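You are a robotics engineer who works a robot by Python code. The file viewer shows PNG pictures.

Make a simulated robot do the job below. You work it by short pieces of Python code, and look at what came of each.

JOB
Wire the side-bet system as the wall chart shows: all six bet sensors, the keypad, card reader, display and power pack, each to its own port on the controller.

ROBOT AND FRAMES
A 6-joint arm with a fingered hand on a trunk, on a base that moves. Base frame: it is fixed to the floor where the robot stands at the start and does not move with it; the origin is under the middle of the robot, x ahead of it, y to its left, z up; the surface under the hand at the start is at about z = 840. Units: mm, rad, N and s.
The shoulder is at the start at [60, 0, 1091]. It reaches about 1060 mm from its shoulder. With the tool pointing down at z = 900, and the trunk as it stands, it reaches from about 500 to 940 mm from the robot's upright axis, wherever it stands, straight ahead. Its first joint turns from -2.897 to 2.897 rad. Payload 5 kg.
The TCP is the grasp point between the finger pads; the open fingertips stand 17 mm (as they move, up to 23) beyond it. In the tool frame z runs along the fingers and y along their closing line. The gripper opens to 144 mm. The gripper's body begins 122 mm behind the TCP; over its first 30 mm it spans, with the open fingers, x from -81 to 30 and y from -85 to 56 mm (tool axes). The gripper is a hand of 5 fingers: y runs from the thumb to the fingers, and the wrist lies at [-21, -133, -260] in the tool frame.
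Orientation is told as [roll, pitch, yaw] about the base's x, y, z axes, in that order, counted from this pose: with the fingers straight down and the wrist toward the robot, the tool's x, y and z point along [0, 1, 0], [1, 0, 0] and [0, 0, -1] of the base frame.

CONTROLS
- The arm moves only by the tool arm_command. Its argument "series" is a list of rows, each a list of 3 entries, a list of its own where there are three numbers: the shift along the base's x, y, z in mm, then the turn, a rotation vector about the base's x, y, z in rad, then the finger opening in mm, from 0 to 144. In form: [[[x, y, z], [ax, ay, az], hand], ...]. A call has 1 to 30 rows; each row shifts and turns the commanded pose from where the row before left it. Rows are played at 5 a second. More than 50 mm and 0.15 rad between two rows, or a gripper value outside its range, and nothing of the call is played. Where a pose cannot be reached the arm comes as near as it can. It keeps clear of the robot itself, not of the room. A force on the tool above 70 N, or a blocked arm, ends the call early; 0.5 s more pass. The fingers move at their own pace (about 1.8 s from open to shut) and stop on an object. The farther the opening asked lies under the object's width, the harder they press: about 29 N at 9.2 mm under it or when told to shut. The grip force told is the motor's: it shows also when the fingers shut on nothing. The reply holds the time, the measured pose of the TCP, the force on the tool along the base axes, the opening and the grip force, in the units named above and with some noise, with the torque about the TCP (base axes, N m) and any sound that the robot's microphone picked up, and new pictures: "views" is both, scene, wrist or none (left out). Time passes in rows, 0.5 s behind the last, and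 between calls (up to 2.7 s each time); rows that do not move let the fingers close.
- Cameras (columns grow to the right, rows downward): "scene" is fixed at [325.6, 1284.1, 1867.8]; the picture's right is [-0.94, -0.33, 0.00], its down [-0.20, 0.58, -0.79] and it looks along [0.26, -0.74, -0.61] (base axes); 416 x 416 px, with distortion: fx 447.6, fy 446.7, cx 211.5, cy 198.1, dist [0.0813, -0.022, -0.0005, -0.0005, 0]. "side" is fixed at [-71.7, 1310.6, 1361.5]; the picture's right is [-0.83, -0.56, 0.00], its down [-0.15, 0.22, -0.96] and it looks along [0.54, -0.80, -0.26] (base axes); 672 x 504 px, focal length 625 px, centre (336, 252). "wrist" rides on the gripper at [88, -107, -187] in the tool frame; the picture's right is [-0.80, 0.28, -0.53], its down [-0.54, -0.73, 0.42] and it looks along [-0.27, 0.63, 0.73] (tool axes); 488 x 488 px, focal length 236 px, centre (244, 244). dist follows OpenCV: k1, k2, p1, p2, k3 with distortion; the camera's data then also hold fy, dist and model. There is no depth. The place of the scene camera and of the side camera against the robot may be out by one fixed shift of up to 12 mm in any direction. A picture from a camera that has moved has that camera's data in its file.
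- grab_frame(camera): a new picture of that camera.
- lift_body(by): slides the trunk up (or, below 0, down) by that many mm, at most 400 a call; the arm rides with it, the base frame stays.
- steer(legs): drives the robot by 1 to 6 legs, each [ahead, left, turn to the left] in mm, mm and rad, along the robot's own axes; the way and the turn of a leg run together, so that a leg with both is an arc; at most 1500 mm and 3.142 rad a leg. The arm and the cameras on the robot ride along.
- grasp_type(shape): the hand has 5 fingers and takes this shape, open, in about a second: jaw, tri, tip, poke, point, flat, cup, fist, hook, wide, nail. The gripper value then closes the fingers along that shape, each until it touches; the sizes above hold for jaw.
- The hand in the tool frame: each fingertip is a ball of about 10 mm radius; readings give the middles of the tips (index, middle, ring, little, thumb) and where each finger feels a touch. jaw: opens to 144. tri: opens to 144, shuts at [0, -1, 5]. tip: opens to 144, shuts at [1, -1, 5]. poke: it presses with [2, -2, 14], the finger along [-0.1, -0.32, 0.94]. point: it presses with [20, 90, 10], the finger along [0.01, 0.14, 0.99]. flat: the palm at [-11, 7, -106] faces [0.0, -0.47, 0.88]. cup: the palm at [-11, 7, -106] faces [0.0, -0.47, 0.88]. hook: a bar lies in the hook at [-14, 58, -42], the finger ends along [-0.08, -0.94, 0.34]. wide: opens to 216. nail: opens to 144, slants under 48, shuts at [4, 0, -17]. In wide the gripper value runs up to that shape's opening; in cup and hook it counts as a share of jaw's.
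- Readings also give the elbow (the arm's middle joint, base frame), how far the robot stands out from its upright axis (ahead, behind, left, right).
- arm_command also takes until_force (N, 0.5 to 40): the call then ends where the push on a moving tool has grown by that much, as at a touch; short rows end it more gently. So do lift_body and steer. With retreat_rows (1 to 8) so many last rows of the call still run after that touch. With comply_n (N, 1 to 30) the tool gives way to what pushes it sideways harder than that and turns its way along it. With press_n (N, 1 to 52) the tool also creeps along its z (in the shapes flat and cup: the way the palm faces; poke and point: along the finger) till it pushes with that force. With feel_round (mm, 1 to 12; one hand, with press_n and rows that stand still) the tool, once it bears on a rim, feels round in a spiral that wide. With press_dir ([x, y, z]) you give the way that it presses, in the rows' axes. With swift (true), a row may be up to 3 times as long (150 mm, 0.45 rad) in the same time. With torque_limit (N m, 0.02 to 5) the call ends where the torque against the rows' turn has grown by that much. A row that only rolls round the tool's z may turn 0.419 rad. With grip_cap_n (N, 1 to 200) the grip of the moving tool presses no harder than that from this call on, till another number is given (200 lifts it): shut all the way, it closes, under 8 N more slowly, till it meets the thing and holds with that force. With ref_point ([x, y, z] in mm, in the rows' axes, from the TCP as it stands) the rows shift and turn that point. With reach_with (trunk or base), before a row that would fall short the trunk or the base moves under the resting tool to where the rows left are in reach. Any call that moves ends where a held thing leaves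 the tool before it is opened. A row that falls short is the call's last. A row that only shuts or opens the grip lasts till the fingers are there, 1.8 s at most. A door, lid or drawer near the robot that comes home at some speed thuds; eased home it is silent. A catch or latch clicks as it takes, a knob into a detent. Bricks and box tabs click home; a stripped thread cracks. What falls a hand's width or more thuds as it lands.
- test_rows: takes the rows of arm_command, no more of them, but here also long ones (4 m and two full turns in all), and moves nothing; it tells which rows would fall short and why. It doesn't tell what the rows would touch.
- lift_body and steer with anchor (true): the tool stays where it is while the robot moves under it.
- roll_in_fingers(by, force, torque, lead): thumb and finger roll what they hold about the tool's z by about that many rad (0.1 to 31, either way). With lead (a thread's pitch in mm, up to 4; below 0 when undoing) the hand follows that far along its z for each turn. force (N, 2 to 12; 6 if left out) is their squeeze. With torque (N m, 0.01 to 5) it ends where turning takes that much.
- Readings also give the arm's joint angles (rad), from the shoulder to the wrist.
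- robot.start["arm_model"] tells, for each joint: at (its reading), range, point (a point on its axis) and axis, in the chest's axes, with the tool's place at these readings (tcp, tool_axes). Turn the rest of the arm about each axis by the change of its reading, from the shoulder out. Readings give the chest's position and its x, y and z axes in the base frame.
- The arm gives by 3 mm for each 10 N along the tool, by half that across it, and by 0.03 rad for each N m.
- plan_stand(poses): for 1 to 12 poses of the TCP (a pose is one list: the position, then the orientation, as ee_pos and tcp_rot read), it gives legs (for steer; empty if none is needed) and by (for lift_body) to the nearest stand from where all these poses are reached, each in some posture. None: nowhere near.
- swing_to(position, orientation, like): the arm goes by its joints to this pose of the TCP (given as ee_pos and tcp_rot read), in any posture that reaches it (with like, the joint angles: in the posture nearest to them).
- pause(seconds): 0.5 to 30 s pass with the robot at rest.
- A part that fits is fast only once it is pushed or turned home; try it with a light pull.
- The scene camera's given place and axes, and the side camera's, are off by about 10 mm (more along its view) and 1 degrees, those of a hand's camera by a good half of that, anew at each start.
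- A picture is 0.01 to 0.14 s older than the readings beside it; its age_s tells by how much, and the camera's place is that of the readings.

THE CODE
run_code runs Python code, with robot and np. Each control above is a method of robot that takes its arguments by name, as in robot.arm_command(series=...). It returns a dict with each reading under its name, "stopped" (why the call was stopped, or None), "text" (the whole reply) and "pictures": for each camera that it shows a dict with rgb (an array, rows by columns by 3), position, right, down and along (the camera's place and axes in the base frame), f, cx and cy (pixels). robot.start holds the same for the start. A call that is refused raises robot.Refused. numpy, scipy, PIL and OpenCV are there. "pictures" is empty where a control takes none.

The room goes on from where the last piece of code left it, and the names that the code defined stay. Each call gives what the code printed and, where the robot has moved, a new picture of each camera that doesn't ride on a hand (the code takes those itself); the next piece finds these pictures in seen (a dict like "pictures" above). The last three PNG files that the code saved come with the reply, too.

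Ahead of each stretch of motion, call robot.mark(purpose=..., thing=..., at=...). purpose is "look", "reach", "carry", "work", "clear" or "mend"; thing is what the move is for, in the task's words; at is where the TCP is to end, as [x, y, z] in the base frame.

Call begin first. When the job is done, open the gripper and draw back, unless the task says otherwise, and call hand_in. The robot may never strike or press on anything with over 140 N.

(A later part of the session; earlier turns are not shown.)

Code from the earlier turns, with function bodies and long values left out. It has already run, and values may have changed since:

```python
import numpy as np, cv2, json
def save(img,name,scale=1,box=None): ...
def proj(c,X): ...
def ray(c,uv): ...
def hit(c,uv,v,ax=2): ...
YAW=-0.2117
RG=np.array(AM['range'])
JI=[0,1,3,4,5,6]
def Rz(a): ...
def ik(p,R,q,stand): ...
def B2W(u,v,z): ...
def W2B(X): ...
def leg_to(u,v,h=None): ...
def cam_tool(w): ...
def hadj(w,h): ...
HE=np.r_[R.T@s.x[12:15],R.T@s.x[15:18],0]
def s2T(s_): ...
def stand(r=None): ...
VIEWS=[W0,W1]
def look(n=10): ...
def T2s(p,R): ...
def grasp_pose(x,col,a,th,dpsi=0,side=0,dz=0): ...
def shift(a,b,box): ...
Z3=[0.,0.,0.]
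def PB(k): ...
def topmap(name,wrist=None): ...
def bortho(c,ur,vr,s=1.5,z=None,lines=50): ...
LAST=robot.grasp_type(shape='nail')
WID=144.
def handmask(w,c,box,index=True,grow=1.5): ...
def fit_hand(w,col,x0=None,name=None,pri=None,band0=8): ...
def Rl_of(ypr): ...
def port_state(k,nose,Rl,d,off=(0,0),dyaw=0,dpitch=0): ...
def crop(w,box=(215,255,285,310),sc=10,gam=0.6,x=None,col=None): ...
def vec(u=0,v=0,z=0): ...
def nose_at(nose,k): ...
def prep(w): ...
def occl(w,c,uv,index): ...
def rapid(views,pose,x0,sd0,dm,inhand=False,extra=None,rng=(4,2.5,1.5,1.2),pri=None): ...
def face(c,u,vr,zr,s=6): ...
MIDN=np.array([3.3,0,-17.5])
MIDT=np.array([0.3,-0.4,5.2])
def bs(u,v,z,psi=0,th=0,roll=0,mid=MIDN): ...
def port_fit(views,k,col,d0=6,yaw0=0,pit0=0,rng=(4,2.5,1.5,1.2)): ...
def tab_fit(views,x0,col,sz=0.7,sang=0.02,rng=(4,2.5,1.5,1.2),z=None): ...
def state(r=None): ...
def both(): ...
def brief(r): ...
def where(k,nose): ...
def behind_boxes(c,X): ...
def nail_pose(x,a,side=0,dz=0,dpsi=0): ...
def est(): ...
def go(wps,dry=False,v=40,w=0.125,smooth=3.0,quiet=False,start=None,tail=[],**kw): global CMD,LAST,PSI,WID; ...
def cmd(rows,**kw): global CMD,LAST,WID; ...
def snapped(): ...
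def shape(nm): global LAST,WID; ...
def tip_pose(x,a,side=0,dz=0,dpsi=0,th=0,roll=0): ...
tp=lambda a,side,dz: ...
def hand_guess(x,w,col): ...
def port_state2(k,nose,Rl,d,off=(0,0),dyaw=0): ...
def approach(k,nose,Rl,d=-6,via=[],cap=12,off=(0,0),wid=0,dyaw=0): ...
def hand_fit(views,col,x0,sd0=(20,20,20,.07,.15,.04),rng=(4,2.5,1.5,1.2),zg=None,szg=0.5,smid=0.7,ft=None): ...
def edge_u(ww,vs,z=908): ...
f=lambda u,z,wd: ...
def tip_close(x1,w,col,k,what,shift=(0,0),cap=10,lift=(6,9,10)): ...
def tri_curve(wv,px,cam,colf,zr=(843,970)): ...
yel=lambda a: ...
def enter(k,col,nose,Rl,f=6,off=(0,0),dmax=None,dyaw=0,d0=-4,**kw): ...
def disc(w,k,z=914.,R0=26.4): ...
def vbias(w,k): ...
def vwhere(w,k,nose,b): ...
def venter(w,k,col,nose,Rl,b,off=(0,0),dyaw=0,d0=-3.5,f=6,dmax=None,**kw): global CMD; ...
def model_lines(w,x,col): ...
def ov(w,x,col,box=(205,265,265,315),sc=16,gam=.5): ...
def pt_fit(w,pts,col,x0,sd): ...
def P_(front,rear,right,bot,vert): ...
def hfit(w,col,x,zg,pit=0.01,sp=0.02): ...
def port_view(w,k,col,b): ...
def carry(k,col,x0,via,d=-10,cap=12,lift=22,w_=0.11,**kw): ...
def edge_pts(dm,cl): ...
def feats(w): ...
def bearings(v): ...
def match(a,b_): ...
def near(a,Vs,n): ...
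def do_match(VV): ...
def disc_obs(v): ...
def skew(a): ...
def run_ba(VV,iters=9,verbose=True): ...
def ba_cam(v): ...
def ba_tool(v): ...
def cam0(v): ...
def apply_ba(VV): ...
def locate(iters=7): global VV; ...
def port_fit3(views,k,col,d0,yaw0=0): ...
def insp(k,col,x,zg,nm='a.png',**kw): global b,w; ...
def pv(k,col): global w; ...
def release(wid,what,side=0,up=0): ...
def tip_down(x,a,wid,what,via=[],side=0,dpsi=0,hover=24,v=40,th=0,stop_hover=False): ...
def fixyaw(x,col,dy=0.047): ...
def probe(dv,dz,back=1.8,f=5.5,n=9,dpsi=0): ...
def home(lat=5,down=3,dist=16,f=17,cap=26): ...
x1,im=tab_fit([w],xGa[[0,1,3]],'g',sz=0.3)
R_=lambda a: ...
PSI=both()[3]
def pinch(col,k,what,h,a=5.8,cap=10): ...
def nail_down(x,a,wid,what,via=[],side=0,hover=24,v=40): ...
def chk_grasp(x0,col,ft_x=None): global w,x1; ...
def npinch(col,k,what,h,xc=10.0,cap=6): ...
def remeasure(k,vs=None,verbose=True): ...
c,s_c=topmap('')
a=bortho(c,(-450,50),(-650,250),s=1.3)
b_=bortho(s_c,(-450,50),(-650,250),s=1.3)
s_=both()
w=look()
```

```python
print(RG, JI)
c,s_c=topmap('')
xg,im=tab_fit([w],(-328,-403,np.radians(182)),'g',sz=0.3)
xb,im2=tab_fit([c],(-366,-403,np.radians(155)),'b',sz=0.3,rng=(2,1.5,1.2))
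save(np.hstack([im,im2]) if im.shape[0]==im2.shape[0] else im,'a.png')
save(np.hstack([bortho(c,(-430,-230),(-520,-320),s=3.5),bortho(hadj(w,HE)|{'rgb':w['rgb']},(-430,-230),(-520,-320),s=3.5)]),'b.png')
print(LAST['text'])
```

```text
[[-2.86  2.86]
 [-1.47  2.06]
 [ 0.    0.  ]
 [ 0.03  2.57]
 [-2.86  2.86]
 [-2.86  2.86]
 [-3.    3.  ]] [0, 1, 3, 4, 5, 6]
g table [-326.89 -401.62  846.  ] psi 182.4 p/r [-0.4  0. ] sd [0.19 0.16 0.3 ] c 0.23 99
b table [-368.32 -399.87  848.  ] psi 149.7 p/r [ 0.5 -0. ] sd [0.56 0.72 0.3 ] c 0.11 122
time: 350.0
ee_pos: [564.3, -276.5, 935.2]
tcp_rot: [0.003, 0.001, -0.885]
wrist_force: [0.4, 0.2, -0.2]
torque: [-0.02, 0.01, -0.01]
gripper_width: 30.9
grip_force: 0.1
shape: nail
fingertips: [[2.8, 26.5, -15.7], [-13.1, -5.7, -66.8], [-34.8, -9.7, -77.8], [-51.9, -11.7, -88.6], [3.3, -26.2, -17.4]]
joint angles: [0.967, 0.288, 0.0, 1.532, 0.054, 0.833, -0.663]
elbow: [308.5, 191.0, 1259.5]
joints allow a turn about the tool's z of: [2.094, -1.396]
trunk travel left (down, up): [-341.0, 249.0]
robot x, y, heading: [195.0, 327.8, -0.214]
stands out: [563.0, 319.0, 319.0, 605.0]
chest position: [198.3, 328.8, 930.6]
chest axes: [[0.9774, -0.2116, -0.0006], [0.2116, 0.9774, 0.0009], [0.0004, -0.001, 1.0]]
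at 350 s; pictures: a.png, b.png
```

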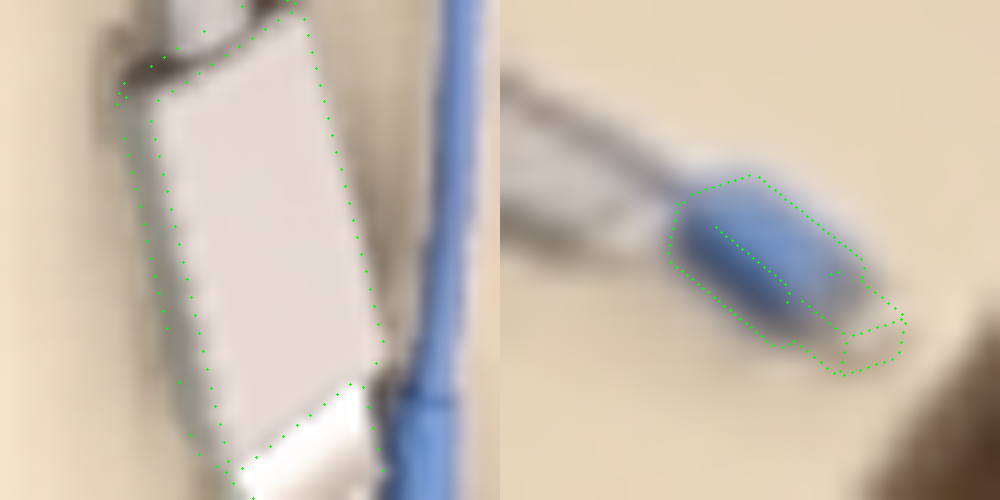

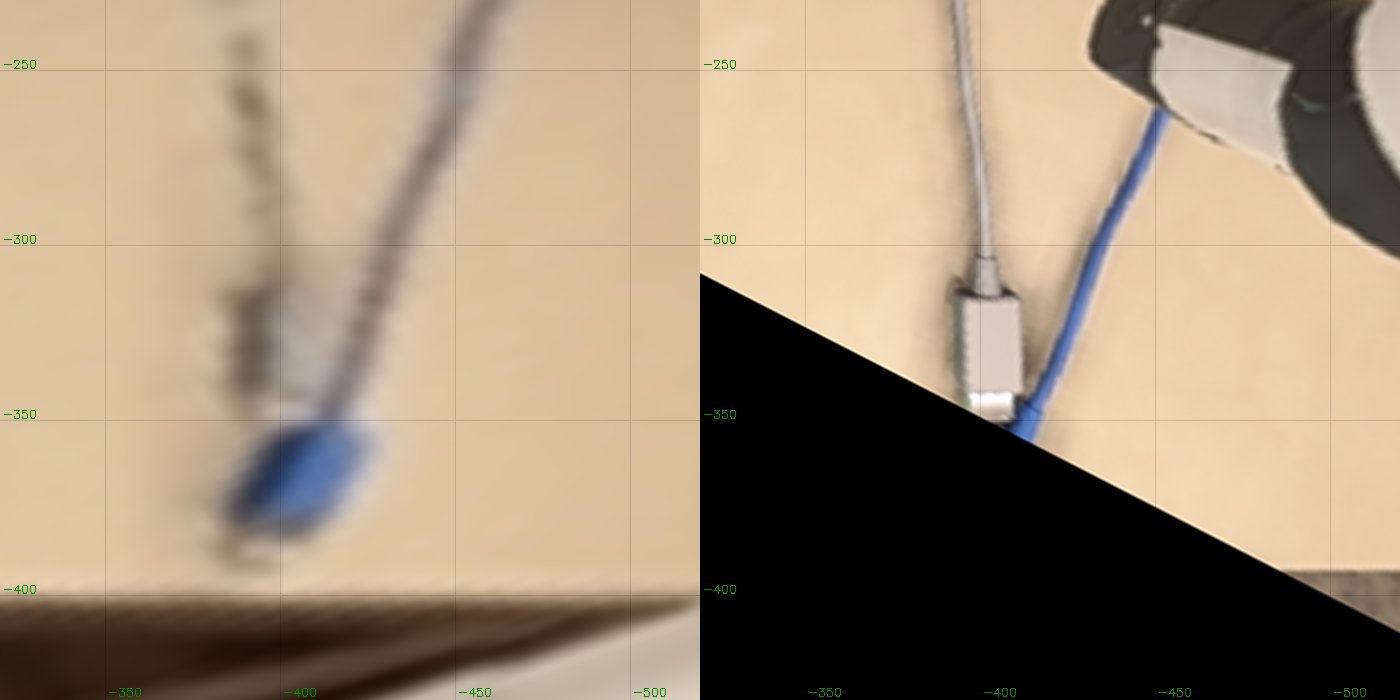

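```python
def st_at(u,v,h=None,cz=None):
    h=YAW if h is None else h; p=B2W(u,v,0)+Rz(h)@np.array([3.3,0,0]); return (p[0],p[1],h,stand()[3] if cz is None else cz)
def path_ik(states,st,q0=None,n=12):
    q=np.array(LAST['joint angles']) if q0 is None else np.array(q0); out=[]; prev=states[0]; mar=np.ones(6)*9; m6=9; em=0
    for s in states:
        for t in np.linspace(0,1,n):
            q,e=ik(*s2T(np.array(prev)*(1-t)+np.array(s)*t),q,st); mar=np.minimum(mar,np.minimum(q-RG[:,0],RG[:,1]-q)[JI]); m6=min(m6,abs(q[5])); em=max(em,e)
        prev=s; out.append(q.copy())
    return np.array(out),mar,m6,em
tg=nail_pose(xg,3.6)
print(tg)
for bu,bv in[(-678,90),(-700,-100),(-740,-150),(-740,-250),(-780,-250),(-780,-330),(-820,-330)]:
    s0=[-190,-424,935,0.9,0,0]
    o,mar,m6,em=path_ik([s0,[*tg[:2],900,*tg[3:]],tg,[-280,-380,1000,2.6,0,0],[-250,0,1000,0.8,0,0],[-60,111,870,0,0,0],[-35,111,865,0,0,0]],st_at(bu,bv))
    print(bu,bv,'mar',mar,'j6',round(m6,2),'e',round(em,1),o[2],o[-1])
# table legs
for cam,px in(('scene',(327,272)),('scene',(322,262))):
    print(W2B(hit(c,px,0)))
save(c['rgb'],'a.png',4,(200,130,416,416))
```

```text
[-313.52 -400.76  834.6     3.18    0.      0.  ]
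-678 90 mar [ 1.7   0.88  0.35  1.39 -0.49 -1.39] j6 0.83 e 9.2 [ 1.09  0.86  0.    0.89 -0.77  2.59 -3.72] [-0.27  0.43  0.    1.51 -1.15  1.72  1.48]
-700 -100 mar [ 1.9   0.87  0.34  1.58  0.63 -0.32] j6 0.7 e 0.0 [ 0.89  0.39  0.    1.64 -0.31  2.02 -3.25] [-0.54  0.73  0.    1.04 -1.28  2.12  1.39]
-740 -150 mar [ 2.02  0.98  0.41  1.31  0.37 -0.17] j6 0.7 e 0.0 [ 0.78  0.37  0.    1.68 -0.21  1.95 -3.12] [-0.57  1.05  0.    0.49 -1.55  2.5   1.04]
-740 -250 mar [ 2.06  0.81  0.04  0.89 -0.11  0.02] j6 0.7 e 58.9 [ 0.63  0.2   0.    1.9  -0.07  1.79 -2.96] [-0.67  1.18  0.    0.27 -1.39  2.47  1.23]
-780 -250 mar [ 2.12  0.72 -0.11  1.08  0.05  0.07] j6 0.7 e 92.4 [ 0.58  0.29  0.    1.79 -0.05  1.8  -2.91] [-0.64  1.08  0.    0.46 -1.1   2.25  1.53]
-780 -330 mar [ 2.01  0.7  -0.09  1.26  0.15  0.23] j6 0.69 e 120.2 [ 0.44  0.18  0.    1.92  0.06  1.68 -2.77] [-0.71  1.36  0.   -0.06 -1.29  2.58  1.3 ]
-820 -330 mar [2.06 0.92 0.32 1.28 0.42 0.27] j6 0.69 e 161.8 [ 0.41  0.28  0.    1.8   0.07  1.69 -2.73] [-0.68  1.14  0.    0.36 -0.93  2.22  1.69]
[-349.34 -758.86   -0.  ]
[-297.86 -816.12    0.  ]
at 350 s; pictures: a.png
```

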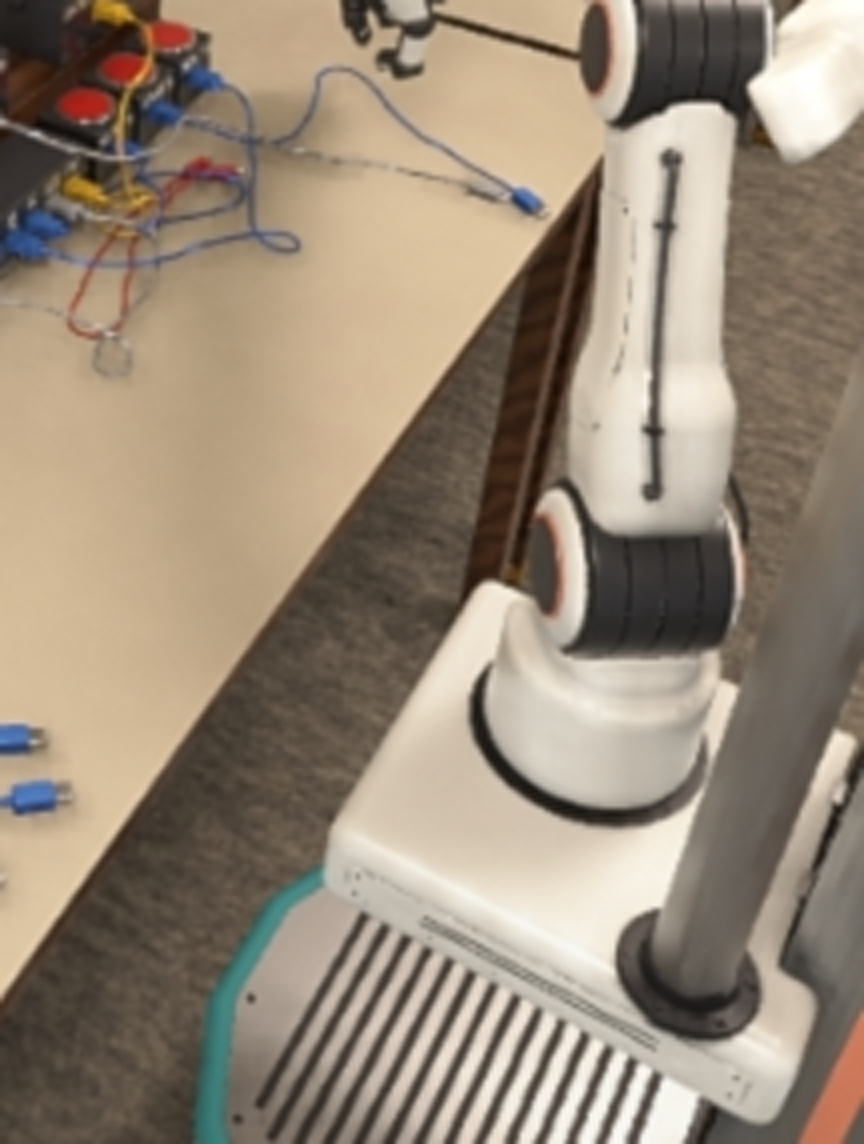

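```python
robot.mark(purpose='reach',thing='free plug of the card reader lead',at=[float(q) for q in B2W(*tg[:3])])
lg=leg_to(-765,-290); print(lg)
LAST=robot.steer(legs=[lg],anchor=True); CMD=None; brief(LAST); print(W2B(np.r_[LAST['robot x, y, heading'][:2],0]),LAST['robot x, y, heading'],LAST['joint angles'])
w=look(); locate()
xg,im=tab_fit([w,VIEWS[-2]],xg[[0,1,3]],'g',sz=0.3)
t=nail_pose(xg,3.6,-0.5); t[5]=-0.01
S=go([(-270,-405,915,2.5,0,0,25,30),(*t[:2],t[2]+30,*t[3:],25,20)],dry=True)
```

```text
[-86.86374176454164, -379.72484641328384, 0.0022999999999999965]
t 358.1 pos [-188.  -418.7  936.3] F [ 0.9 -0.3 -0.3] T [-0.01 -0.01 -0.03] w 30.9 g 0.1 tips [2.8, 26.5, -15.7] [3.3, -26.2, -17.4]
[-760.97 -282.48    0.  ] [35.4, -18.5, -0.208] [0.175, -0.112, 0.0, 2.0, -0.668, 0.836, 0.539]
   located [-187.34 -419.03  936.05] corr [ 0.44  1.29 -0.38] sd [0.31 0.21 0.3 ]
g table [-327.12 -401.69  846.08] psi 182.2 p/r [-0.7  0.2] sd [0.16 0.15 0.3 ] c 0.24 199
rows 22 ikerr 0.0 margins [2.28 1.29 0.48 2.22 1.03 0.13] min|j6| 0.7 maxstep 0.28 end [ 0.55  0.18  0.    1.86 -0.04  1.83 -2.88]
every row is in reach
fingertips at the last pose, as now bent (base frame): [[450.0, -202.0, 880.0], [460.0, -235.0, 931.0], [481.0, -244.0, 942.0], [497.0, -249.0, 952.0], [441.0, -253.0, 881.0]]
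at 358 s; pictures: scene, side
```

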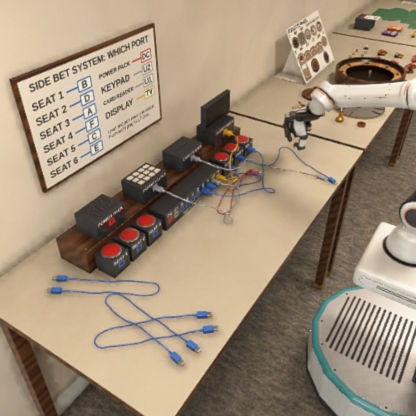

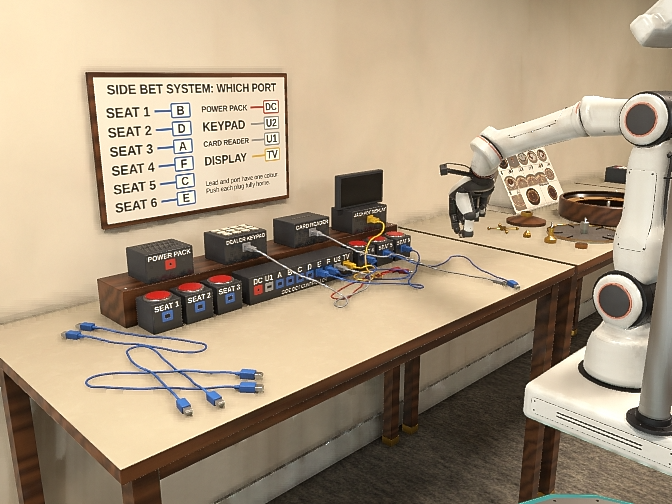

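```python
t=nail_pose(xg,3.6,0.0); t[5]=-0.01
robot.mark(purpose='reach',thing='free plug of the card reader lead',at=[float(q) for q in B2W(*t[:3])])
go([(-270,-405,915,2.5,0,0,25,30),(*t[:2],t[2]+26,*t[3:],25,20),(*t[:2],t[2]+2.2,*t[3:],25,10)],smooth=2)
h=chk_grasp(xg,'g'); print(x1)
```

```text
rows 23 ikerr 0.0 margins [2.28 1.29 0.48 2.23 1.06 0.13] min|j6| 0.69 maxstep 0.28 end [ 0.55  0.21  0.    1.89 -0.01  1.76 -2.88]
t 363.7 pos [-313.  -400.1  835.8] F [0.8 1.  1.1] T [-0.04 -0.02  0.  ] w 25.3 g 0.2 tips [3.1, 23.5, -15.2] [3.1, -23.8, -18.2]
   err [ 0.97  0.72 -0.24] [ 0.1 -0.1 -0. ]
g table [-325.53 -400.96  845.98] psi 183.7 p/r [-0.3 -0.8] sd [0.2  0.24 0.3 ] c 0.23 104
  in tool [12.48 -1.24 -9.07] [ 1.5 -0.4 -0.2] a 4.0 [3.1, 23.5, -15.2] [3.1, -23.8, -18.2]
[-325.53 -400.96  845.98    3.21   -0.01   -0.01]
at 364 s; pictures: scene, side, a.png
```

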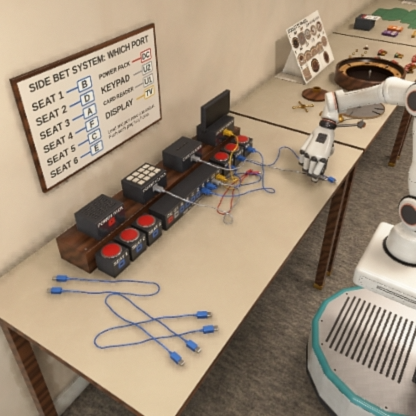

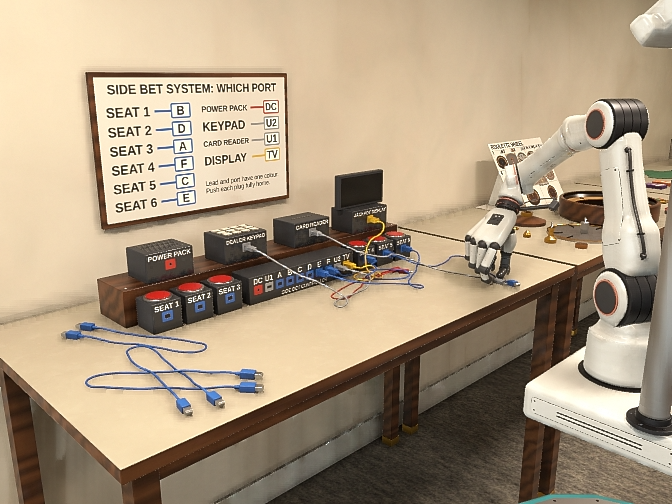

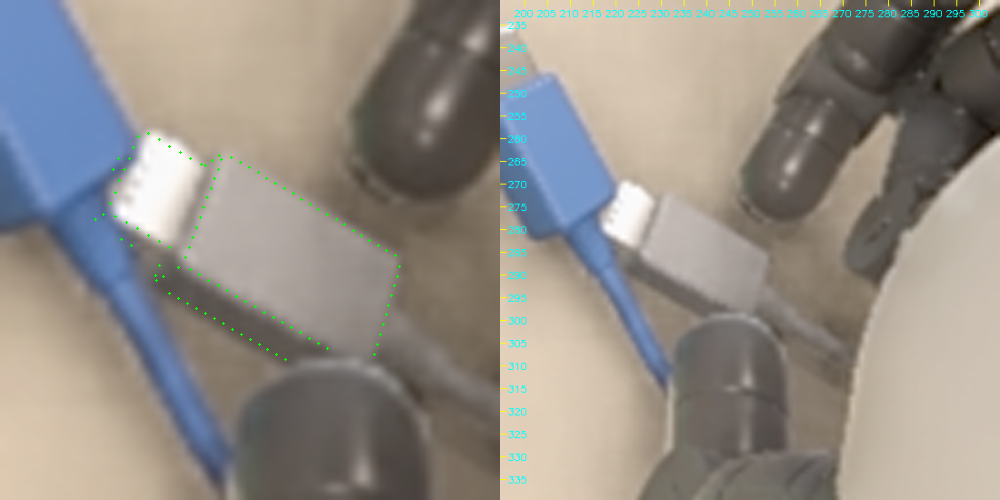

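```python
shift=(float(h[0]-10.3),float(h[1]+1.2)); tp,tR=cam_tool(w); d=tR@np.array([shift[0],shift[1],0.]); d[2]=0
cmd([[[float(q) for q in d],Z3,WID],[Z3,Z3,WID],[Z3,Z3,0.],[Z3,Z3,0.],[Z3,Z3,0.]],press_n=3,grip_cap_n=6)
x0=np.array([10.3,-1.6,-11.0,0.03,0.02,0.03])
w=look(); x0,nose,Rl,im=hfit(w,'g',x0,-11.1,pit=0.02); save(np.hstack([ov(w,x0,'g',(202,252,272,322),8),cv2.resize(crop(w,(195,230,305,340),5),(560,560))]),'a.png')
```

```text
t 366.0 pos [-315.3 -400.6  835.7] F [ 0.4 -0.5  4.1] T [-0.05  0.01 -0.02] w 9.4 g 5.7 tips [5.0, 12.5, -15.3] [2.9, -19.8, -18.5]
   > mean force: [0.16, -0.59, 2.93]
   > touch: [[4.6, 5.8, -14.1], -, -, -, [3.3, -10.8, -13.7]]
inhand [  9.23  -3.7  -10.93] ypr [-4.6  1.2  3.3] sd [1.1 1.1 1.6] nose [ 32.54  -1.82 -10.45] c 0.24 70
at 366 s; pictures: scene, side, a.png
```

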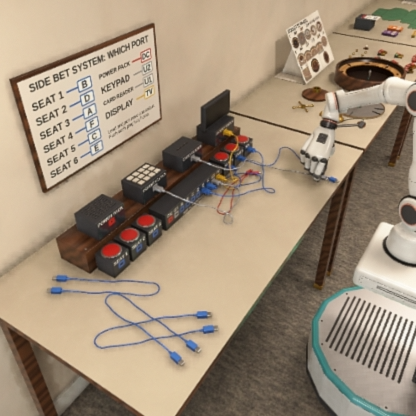

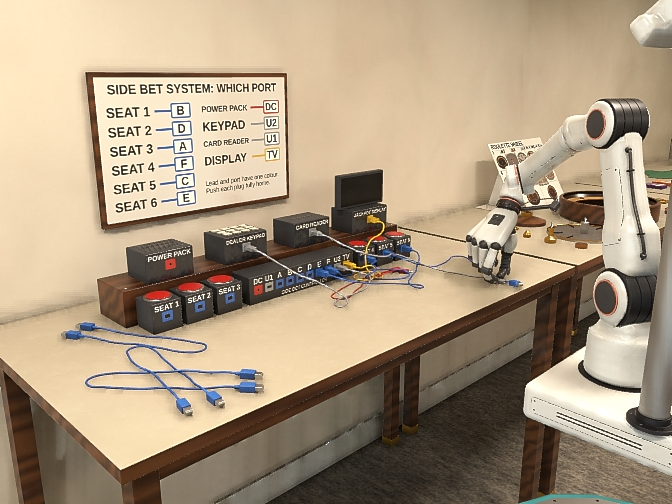

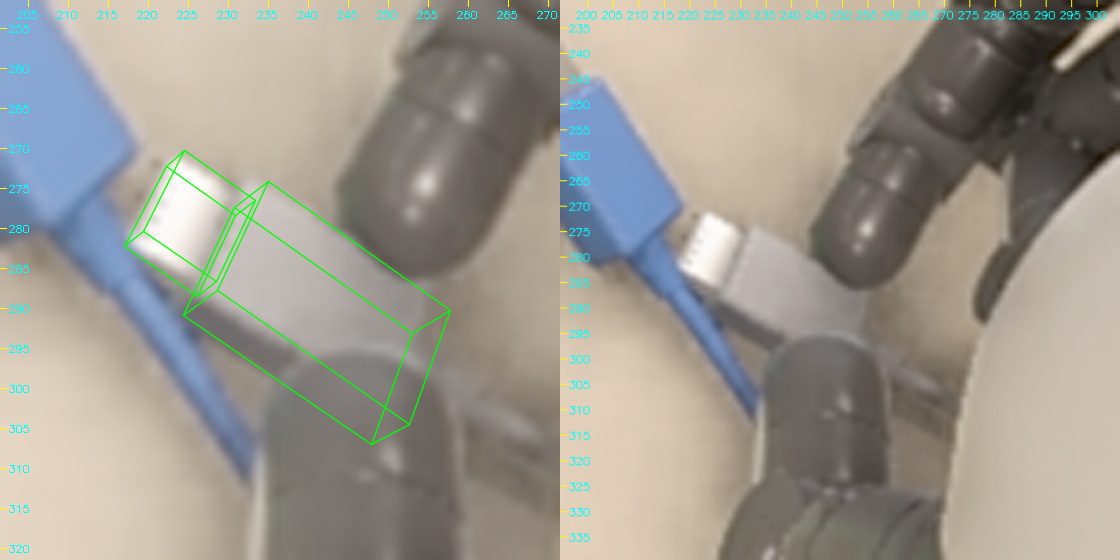

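```python
robot.mark(purpose='carry',thing='free plug of the card reader lead',at=[float(q) for q in B2W(*(PB('U1')+[-45,0,-10]))])
s_=est()
go([(s_[0]+1,s_[1],s_[2]+20,s_[3],0,0,0,9),(-285,-385,930,2.9,0,0,0,30),(-250,-345,1030,2.0,0,0,0,35)],w=0.11,smooth=2,grip_cap_n=12)
w=look(); x0,nose,Rl,im=hfit(w,'g',x0,-11.1,pit=0.02); save(np.hstack([ov(w,x0,'g',(202,252,272,322),8),cv2.resize(w['rgb'],(560,560))]),'a.png')
```

```text
rows 122 ikerr 0.0 margins [ 2.22  1.03  0.06  1.73  0.57 -0.36] min|j6| 0.46 maxstep 0.37 end [ 0.38 -0.24  0.    1.89  0.17  1.26 -1.31]
Traceback (most recent call last):
  File "code159", line 3, in <module>
    go([(s_[0]+1,s_[1],s_[2]+20,s_[3],0,0,0,9),(-285,-385,930,2.9,0,0,0,30),(-250,-345,1030,2.0,0,0,0,35)],w=0.11,smooth=2,grip_cap_n=12)
    ~~^^^^^^^^^^^^^^^^^^^^^^^^^^^^^^^^^^^^^^^^^^^^^^^^^^^^^^^^^^^^^^^^^^^^^^^^^^^^^^^^^^^^^^^^^^^^^^^^^^^^^^^^^^^^^^^^^^^^^^^^^^^^^^^^^^^
  File "code52", line 12, in go
    if not ok: raise Exception('path not ok')
               ^^^^^^^^^^^^^^^^^^^^^^^^^^^^^^
Exception: path not ok
at 366 s; pictures: none, as the robot has not moved
```

```python
_est0=est
def est():
    s=_est0().copy(); s[3]+=2*np.pi*np.round((PSI-s[3])/(2*np.pi)); return s
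s_=est(); print(s_)
go([(s_[0]+1,s_[1],s_[2]+20,s_[3],0,0,0,9),(-285,-385,930,2.9,0,0,0,30),(-250,-345,1030,2.0,0,0,0,35)],w=0.11,smooth=2,grip_cap_n=12)
w=look(); x0,nose,Rl,im=hfit(w,'g',x0,-11.1,pit=0.02); save(np.hstack([ov(w,x0,'g',(202,252,272,322),8),cv2.resize(w['rgb'],(560,560))]),'a.png')
```

```text
[-315.23 -401.59  835.81    3.18    0.     -0.01]
rows 16 ikerr 0.0 margins [2.31 1.22 0.67 2.63 1.06 0.12] min|j6| 1.26 maxstep 0.16 end [ 0.38 -0.24  0.    1.89  0.17  1.26 -1.31]
t 369.7 pos [-251.7 -343.2 1030.6] F [-1.1 -0.2 -0.5] T [-0.03  0.01  0.02] w 8.1 g 11.8 tips [3.6, 13.2, -15.2] [2.7, -18.7, -17.2]
   > touch: [[1.6, 6.6, -10.9], -, -, -, [1.5, -11.2, -12.3]]
   err [-1.12  1.02  1.04] [-0.3  0.1 -0. ]
inhand [ 10.64  -4.3  -10.9 ] ypr [0.2 0.7 3.3] sd [0.8 1.  1.4] nose [ 34.04  -4.36 -10.61] c 0.15 93
at 370 s; pictures: scene, side, a.png
```

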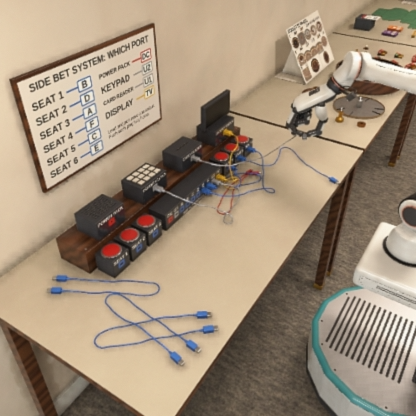

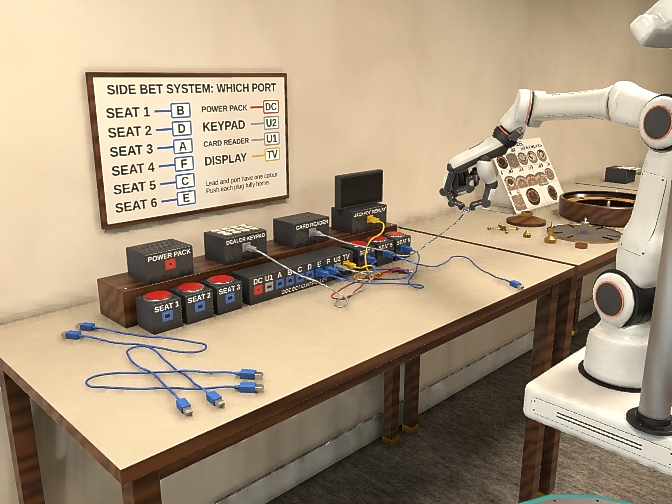

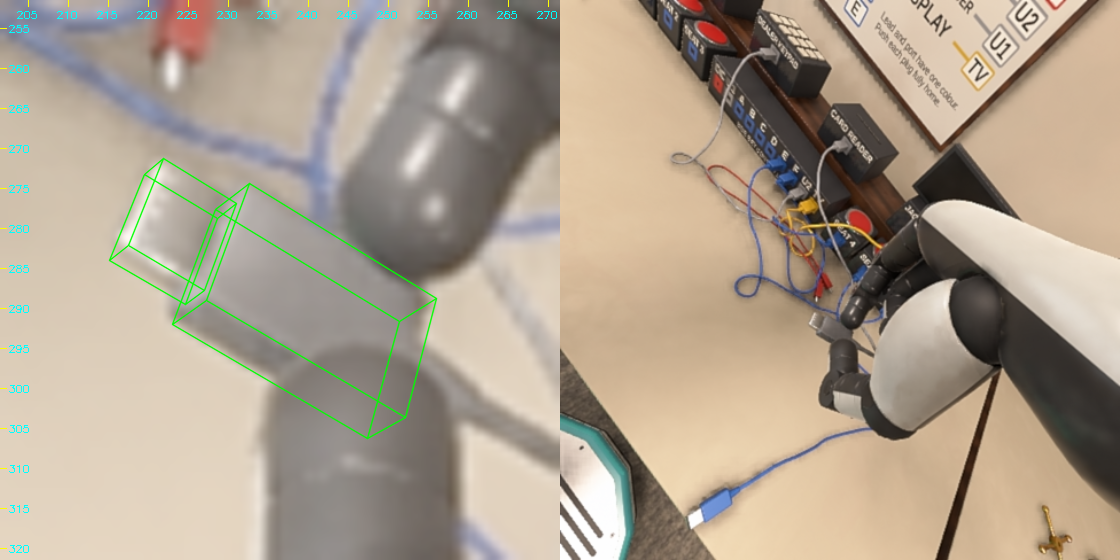

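```python
c,s_c=topmap('')
save(s_c['rgb'],'a.png',5,(290,170,530,320)); save(c['rgb'],'b.png',7,(180,100,350,230)); save(w['rgb'],'c.png',4,(90,100,330,340))
```

```text
at 370 s; pictures: a.png, b.png, c.png
```

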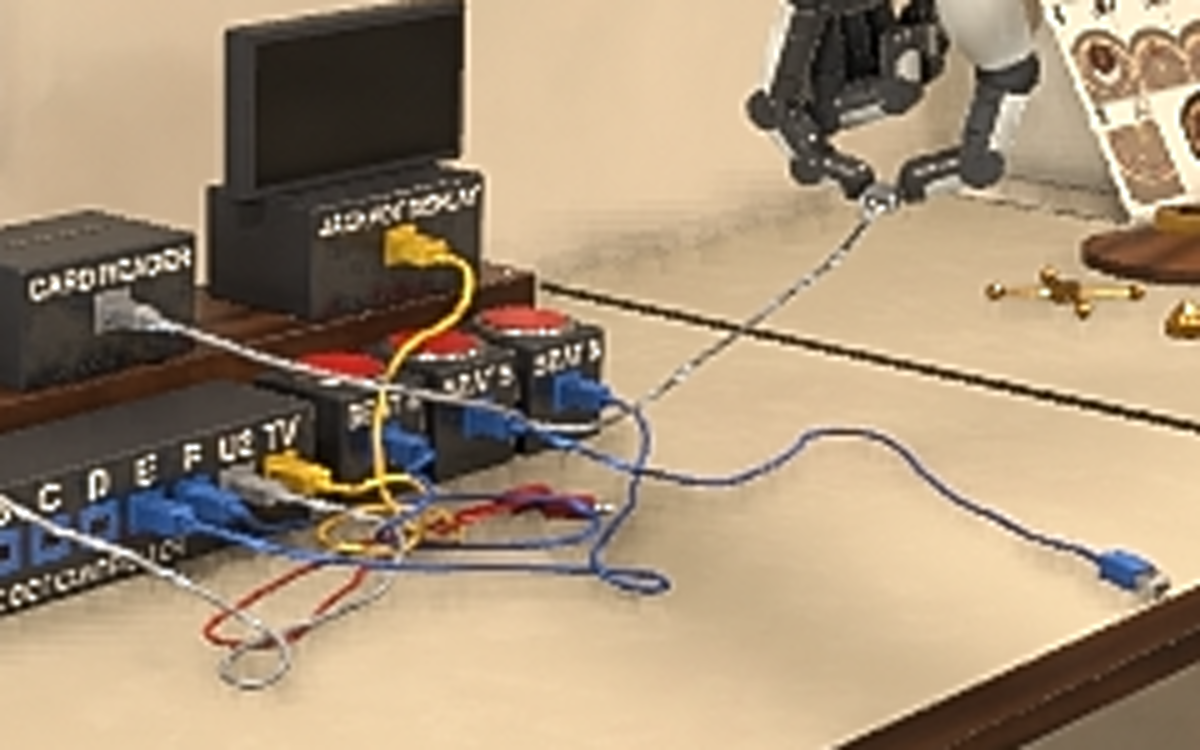

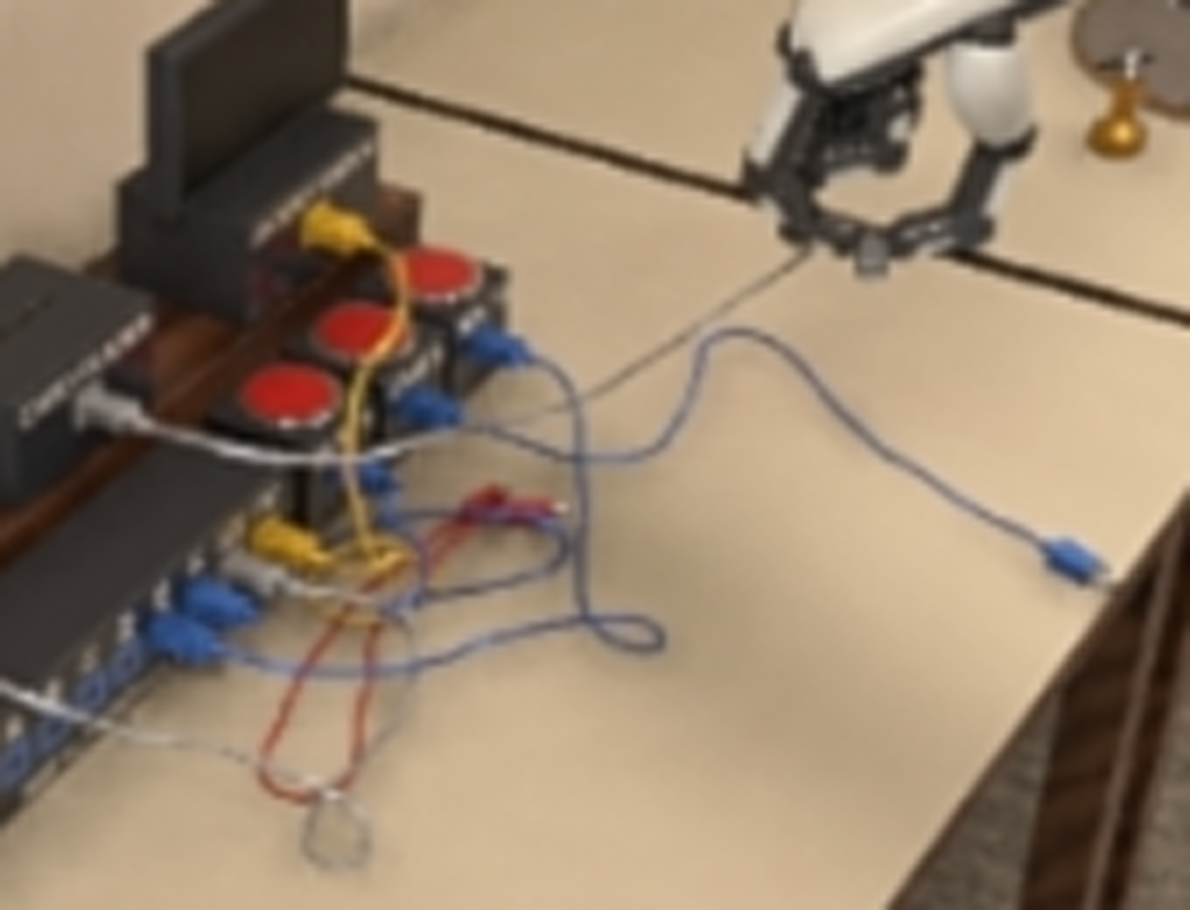

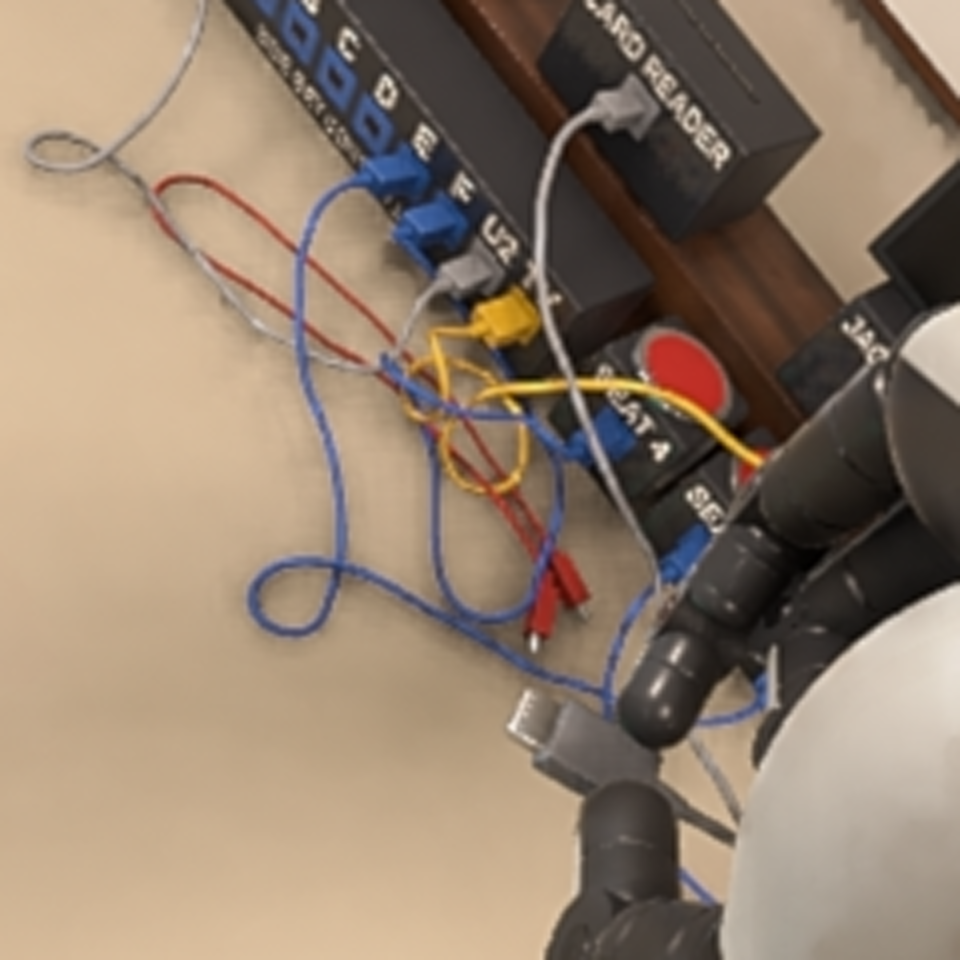

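```python
def poly(px,sc,off,n=30):
    p=(np.array(px,float)+.5)/sc-.5+off; return np.vstack([np.linspace(p[i],p[i+1],n,endpoint=False) for i in range(len(p)-1)]+[p[-1:]])
def curve3(ca,pa,others):
    for q in pa:
        d=ray(ca,q); d=d/np.linalg.norm(d); zs=np.arange(842,1100,1.); Pn=np.array([hit(ca,q,z) for z in zs])
        E=np.array([np.min(np.linalg.norm(proj(cb,Pn)[:,None]-pb[None],axis=2),axis=1) for cb,pb in others]); i=np.argmin((E**2).sum(0)); print(W2B(Pn[i]).round(0),E[:,i].round(1))
locate(); cw=hadj(w,HE)
A_=poly([(110,410),(200,445),(300,460),(400,445),(500,420),(600,390),(700,325),(810,252)],7,(180,100))
B_=poly([(160,322),(250,352),(385,388),(470,405),(540,425),(590,428),(650,400),(750,325),(870,215)],5,(290,170))
C_=poly([(595,105),(550,170),(540,270),(575,390),(620,490),(660,580),(700,750),(740,830)],4,(90,100),2)
curve3(cw,C_,[(c,A_),(s_c,B_)])
```

```text
located [-251.07 -343.78 1030.05] corr [-0.07 -0.16 -1.03] sd [0.49 0.57 0.37]
[  37. -102.  964.] [0.5 2. ]
[  17. -111.  955.] [0.3 0.3]
[  -6. -122.  949.] [0.1 0.3]
[ -23. -142.  941.] [0.4 0.4]
[ -40. -162.  934.] [0.2 0.3]
[ -45. -189.  924.] [0.2 0.3]
[ -52. -216.  915.] [0.1 0.3]
[ -51. -240.  906.] [0.4 0.3]
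[ -52. -266.  898.] [0.7 0.2]
[ -50. -289.  888.] [0.9 0.4]
[ -49. -313.  879.] [1.1 0.3]
[ -72. -351.  877.] [0.7 0.4]
[-150. -373.  942.] [0.5 0.2]
[-183. -379.  977.] [0.5 0.1]
[-207. -384. 1002.] [0.3 0.4]
at 370 s; pictures: none, as the robot has not moved
```

```python
ims=[]
for vw in VIEWS[-6:]:
    cw_=hadj(vw,HE); q=proj(cw_,B2W(-55,-320,872)[None])[0]; print(vw['r']['time'],q)
    if (q>25).all() and (q<460).all():
        x_,y_=int(q[0]),int(q[1]); ims.append(crop(vw,(x_-25,y_-25,x_+25,y_+25),9))
save(np.hstack(ims),'a.png')
vw=[v for v in VIEWS if abs(v['r']['time']-350)<0.5][0]; save(crop(vw,(60,160,170,290),7),'b.png')
```

```text
343.6 [296.57 235.58]
350.0 [103.33 206.81]
358.1 [109.24 207.61]
363.7 [430.69 338.38]
366.0 [432.31 337.92]
369.7 [253.25 250.25]
at 370 s; pictures: b.png
```

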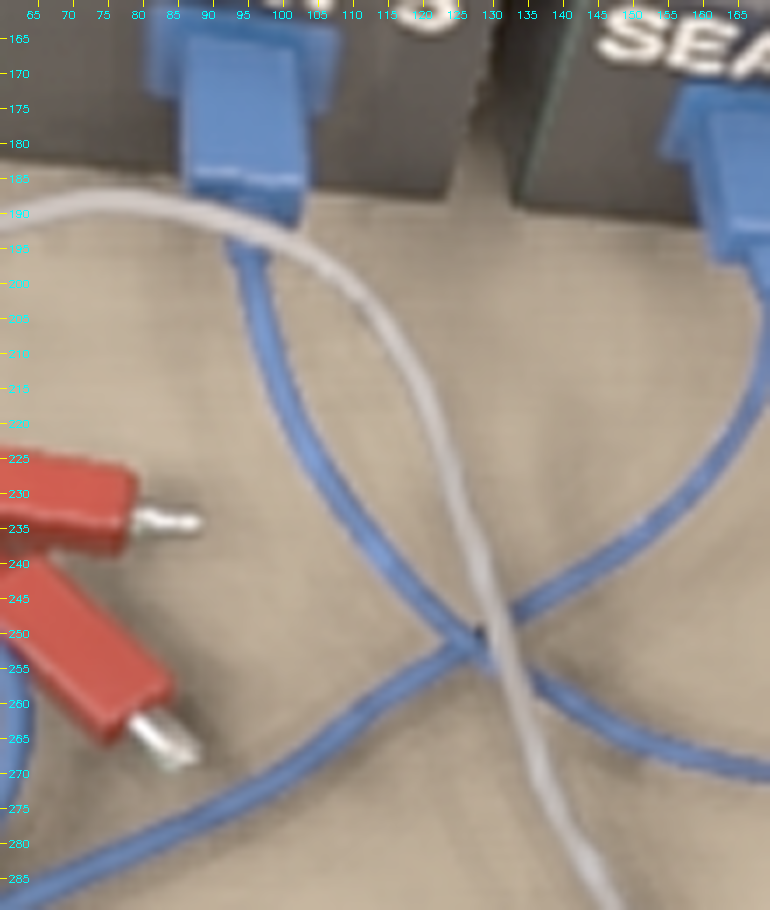

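```python
save(bortho(c,(-420,180),(150,750),s=1.7),'a.png'); save(bortho(s_c,(-420,180),(150,750),s=1.7),'b.png'); save(s_c['rgb'],'c.png',5,(50,310,290,430))
```

```text
at 370 s; pictures: a.png, b.png, c.png
```

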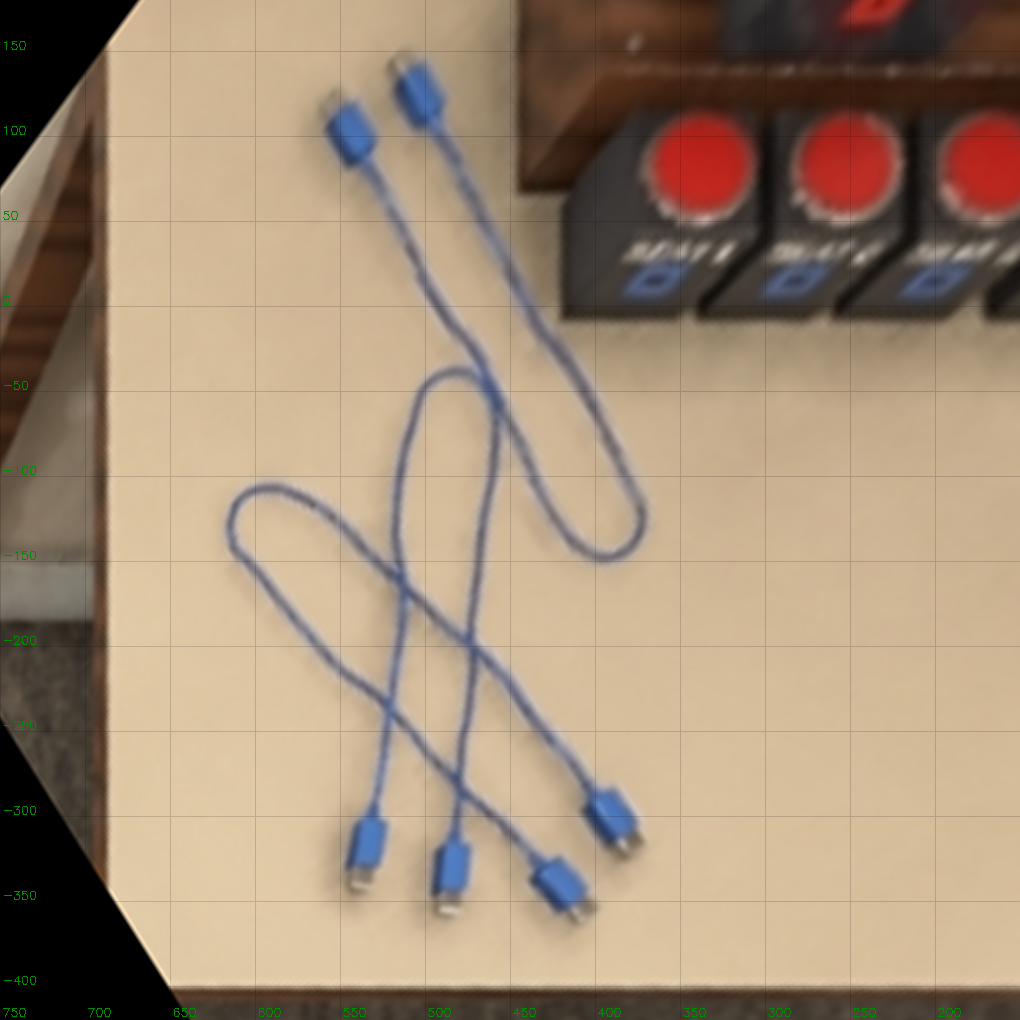

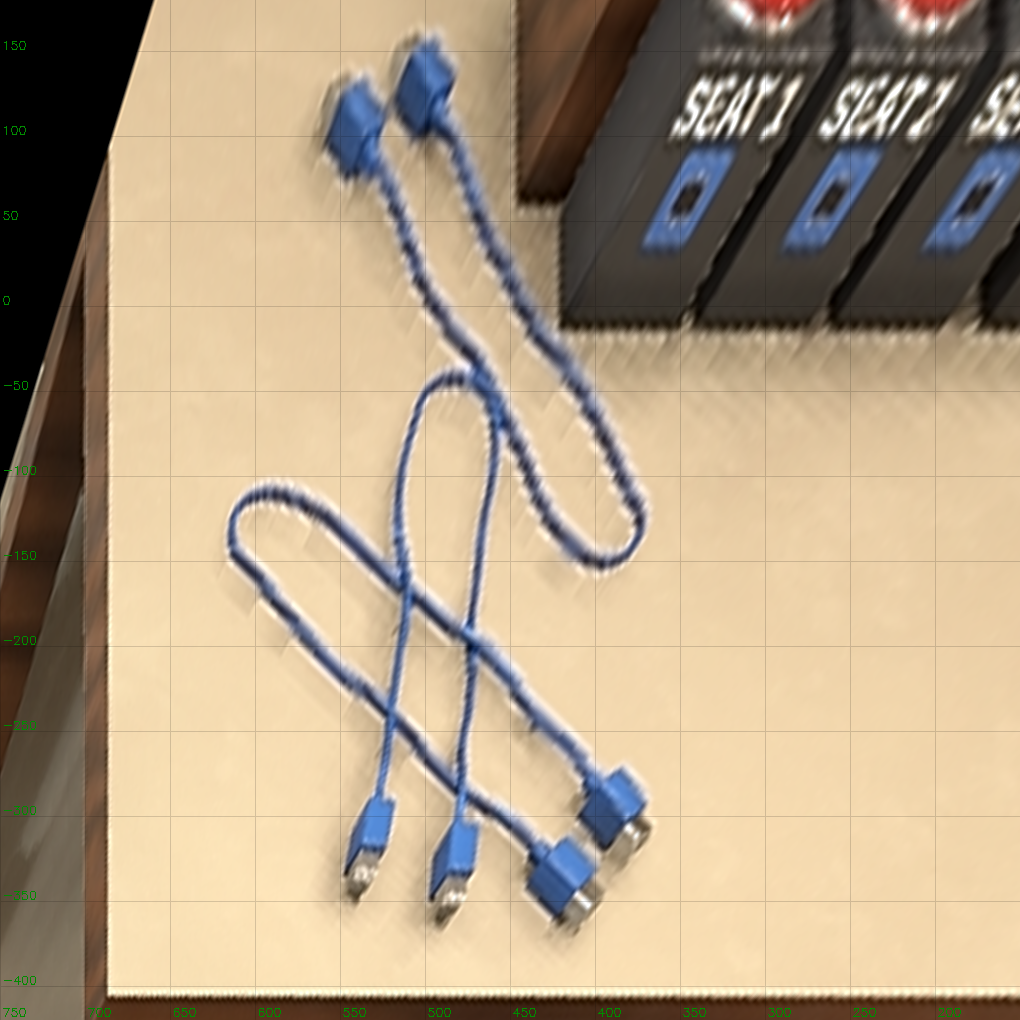

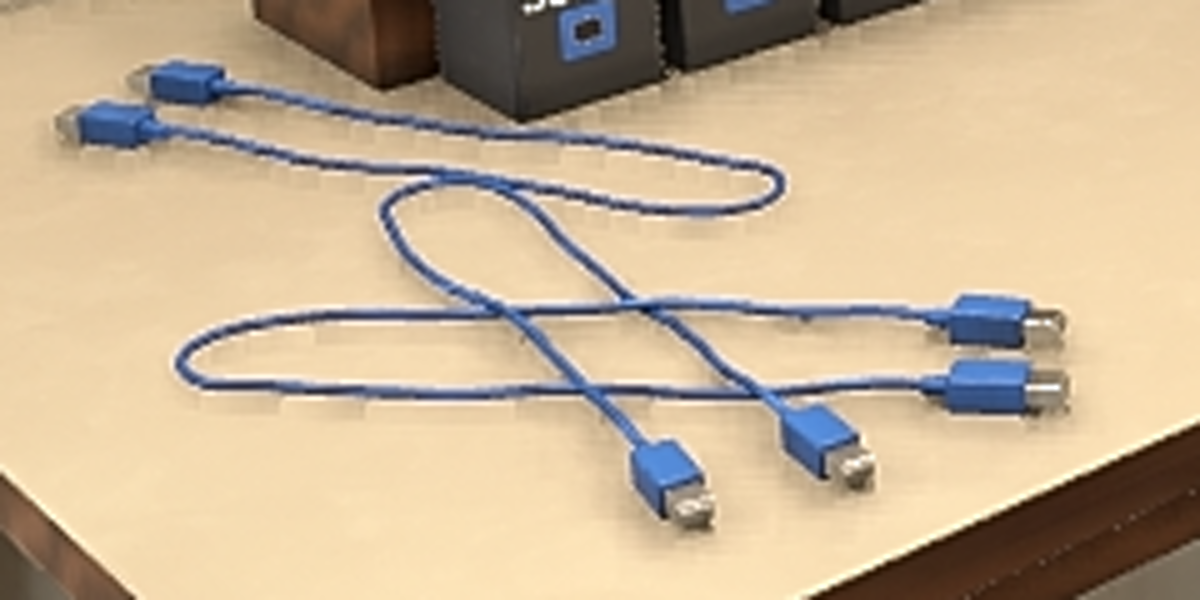

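```python
lg=leg_to(-715,150); print(lg)
LAST=robot.steer(legs=[lg]); CMD=None; brief(LAST); print(W2B(np.r_[LAST['robot x, y, heading'][:2],0]),LAST['robot x, y, heading'],LAST['joint angles'])
w=look(); locate(); save(w['rgb'],'a.png',2)
```

```text
[46.771300416083484, 432.39424655861575, -0.003700000000000009]
t 372.3 pos [-206.1   87.2 1030.3] F [ 0.  -0.2 -0.2] T [ 0.03 -0.03 -0.03] w 8.1 g 11.8 tips [3.6, 13.2, -15.2] [2.7, -18.7, -17.2]
   > touch: [[3.0, 5.9, -11.1], -, -, -, [1.2, -10.6, -10.6]]
[-718.33  141.14    0.  ] [166.1, 386.7, -0.203] [0.38, -0.248, 0.0, 1.899, 0.168, 1.258, -1.309]
   located [-205.02   86.16 1029.64] corr [ 0.44 -0.17 -0.39] sd [0.38 0.55 0.55]
at 372 s; pictures: scene, side, a.png
```

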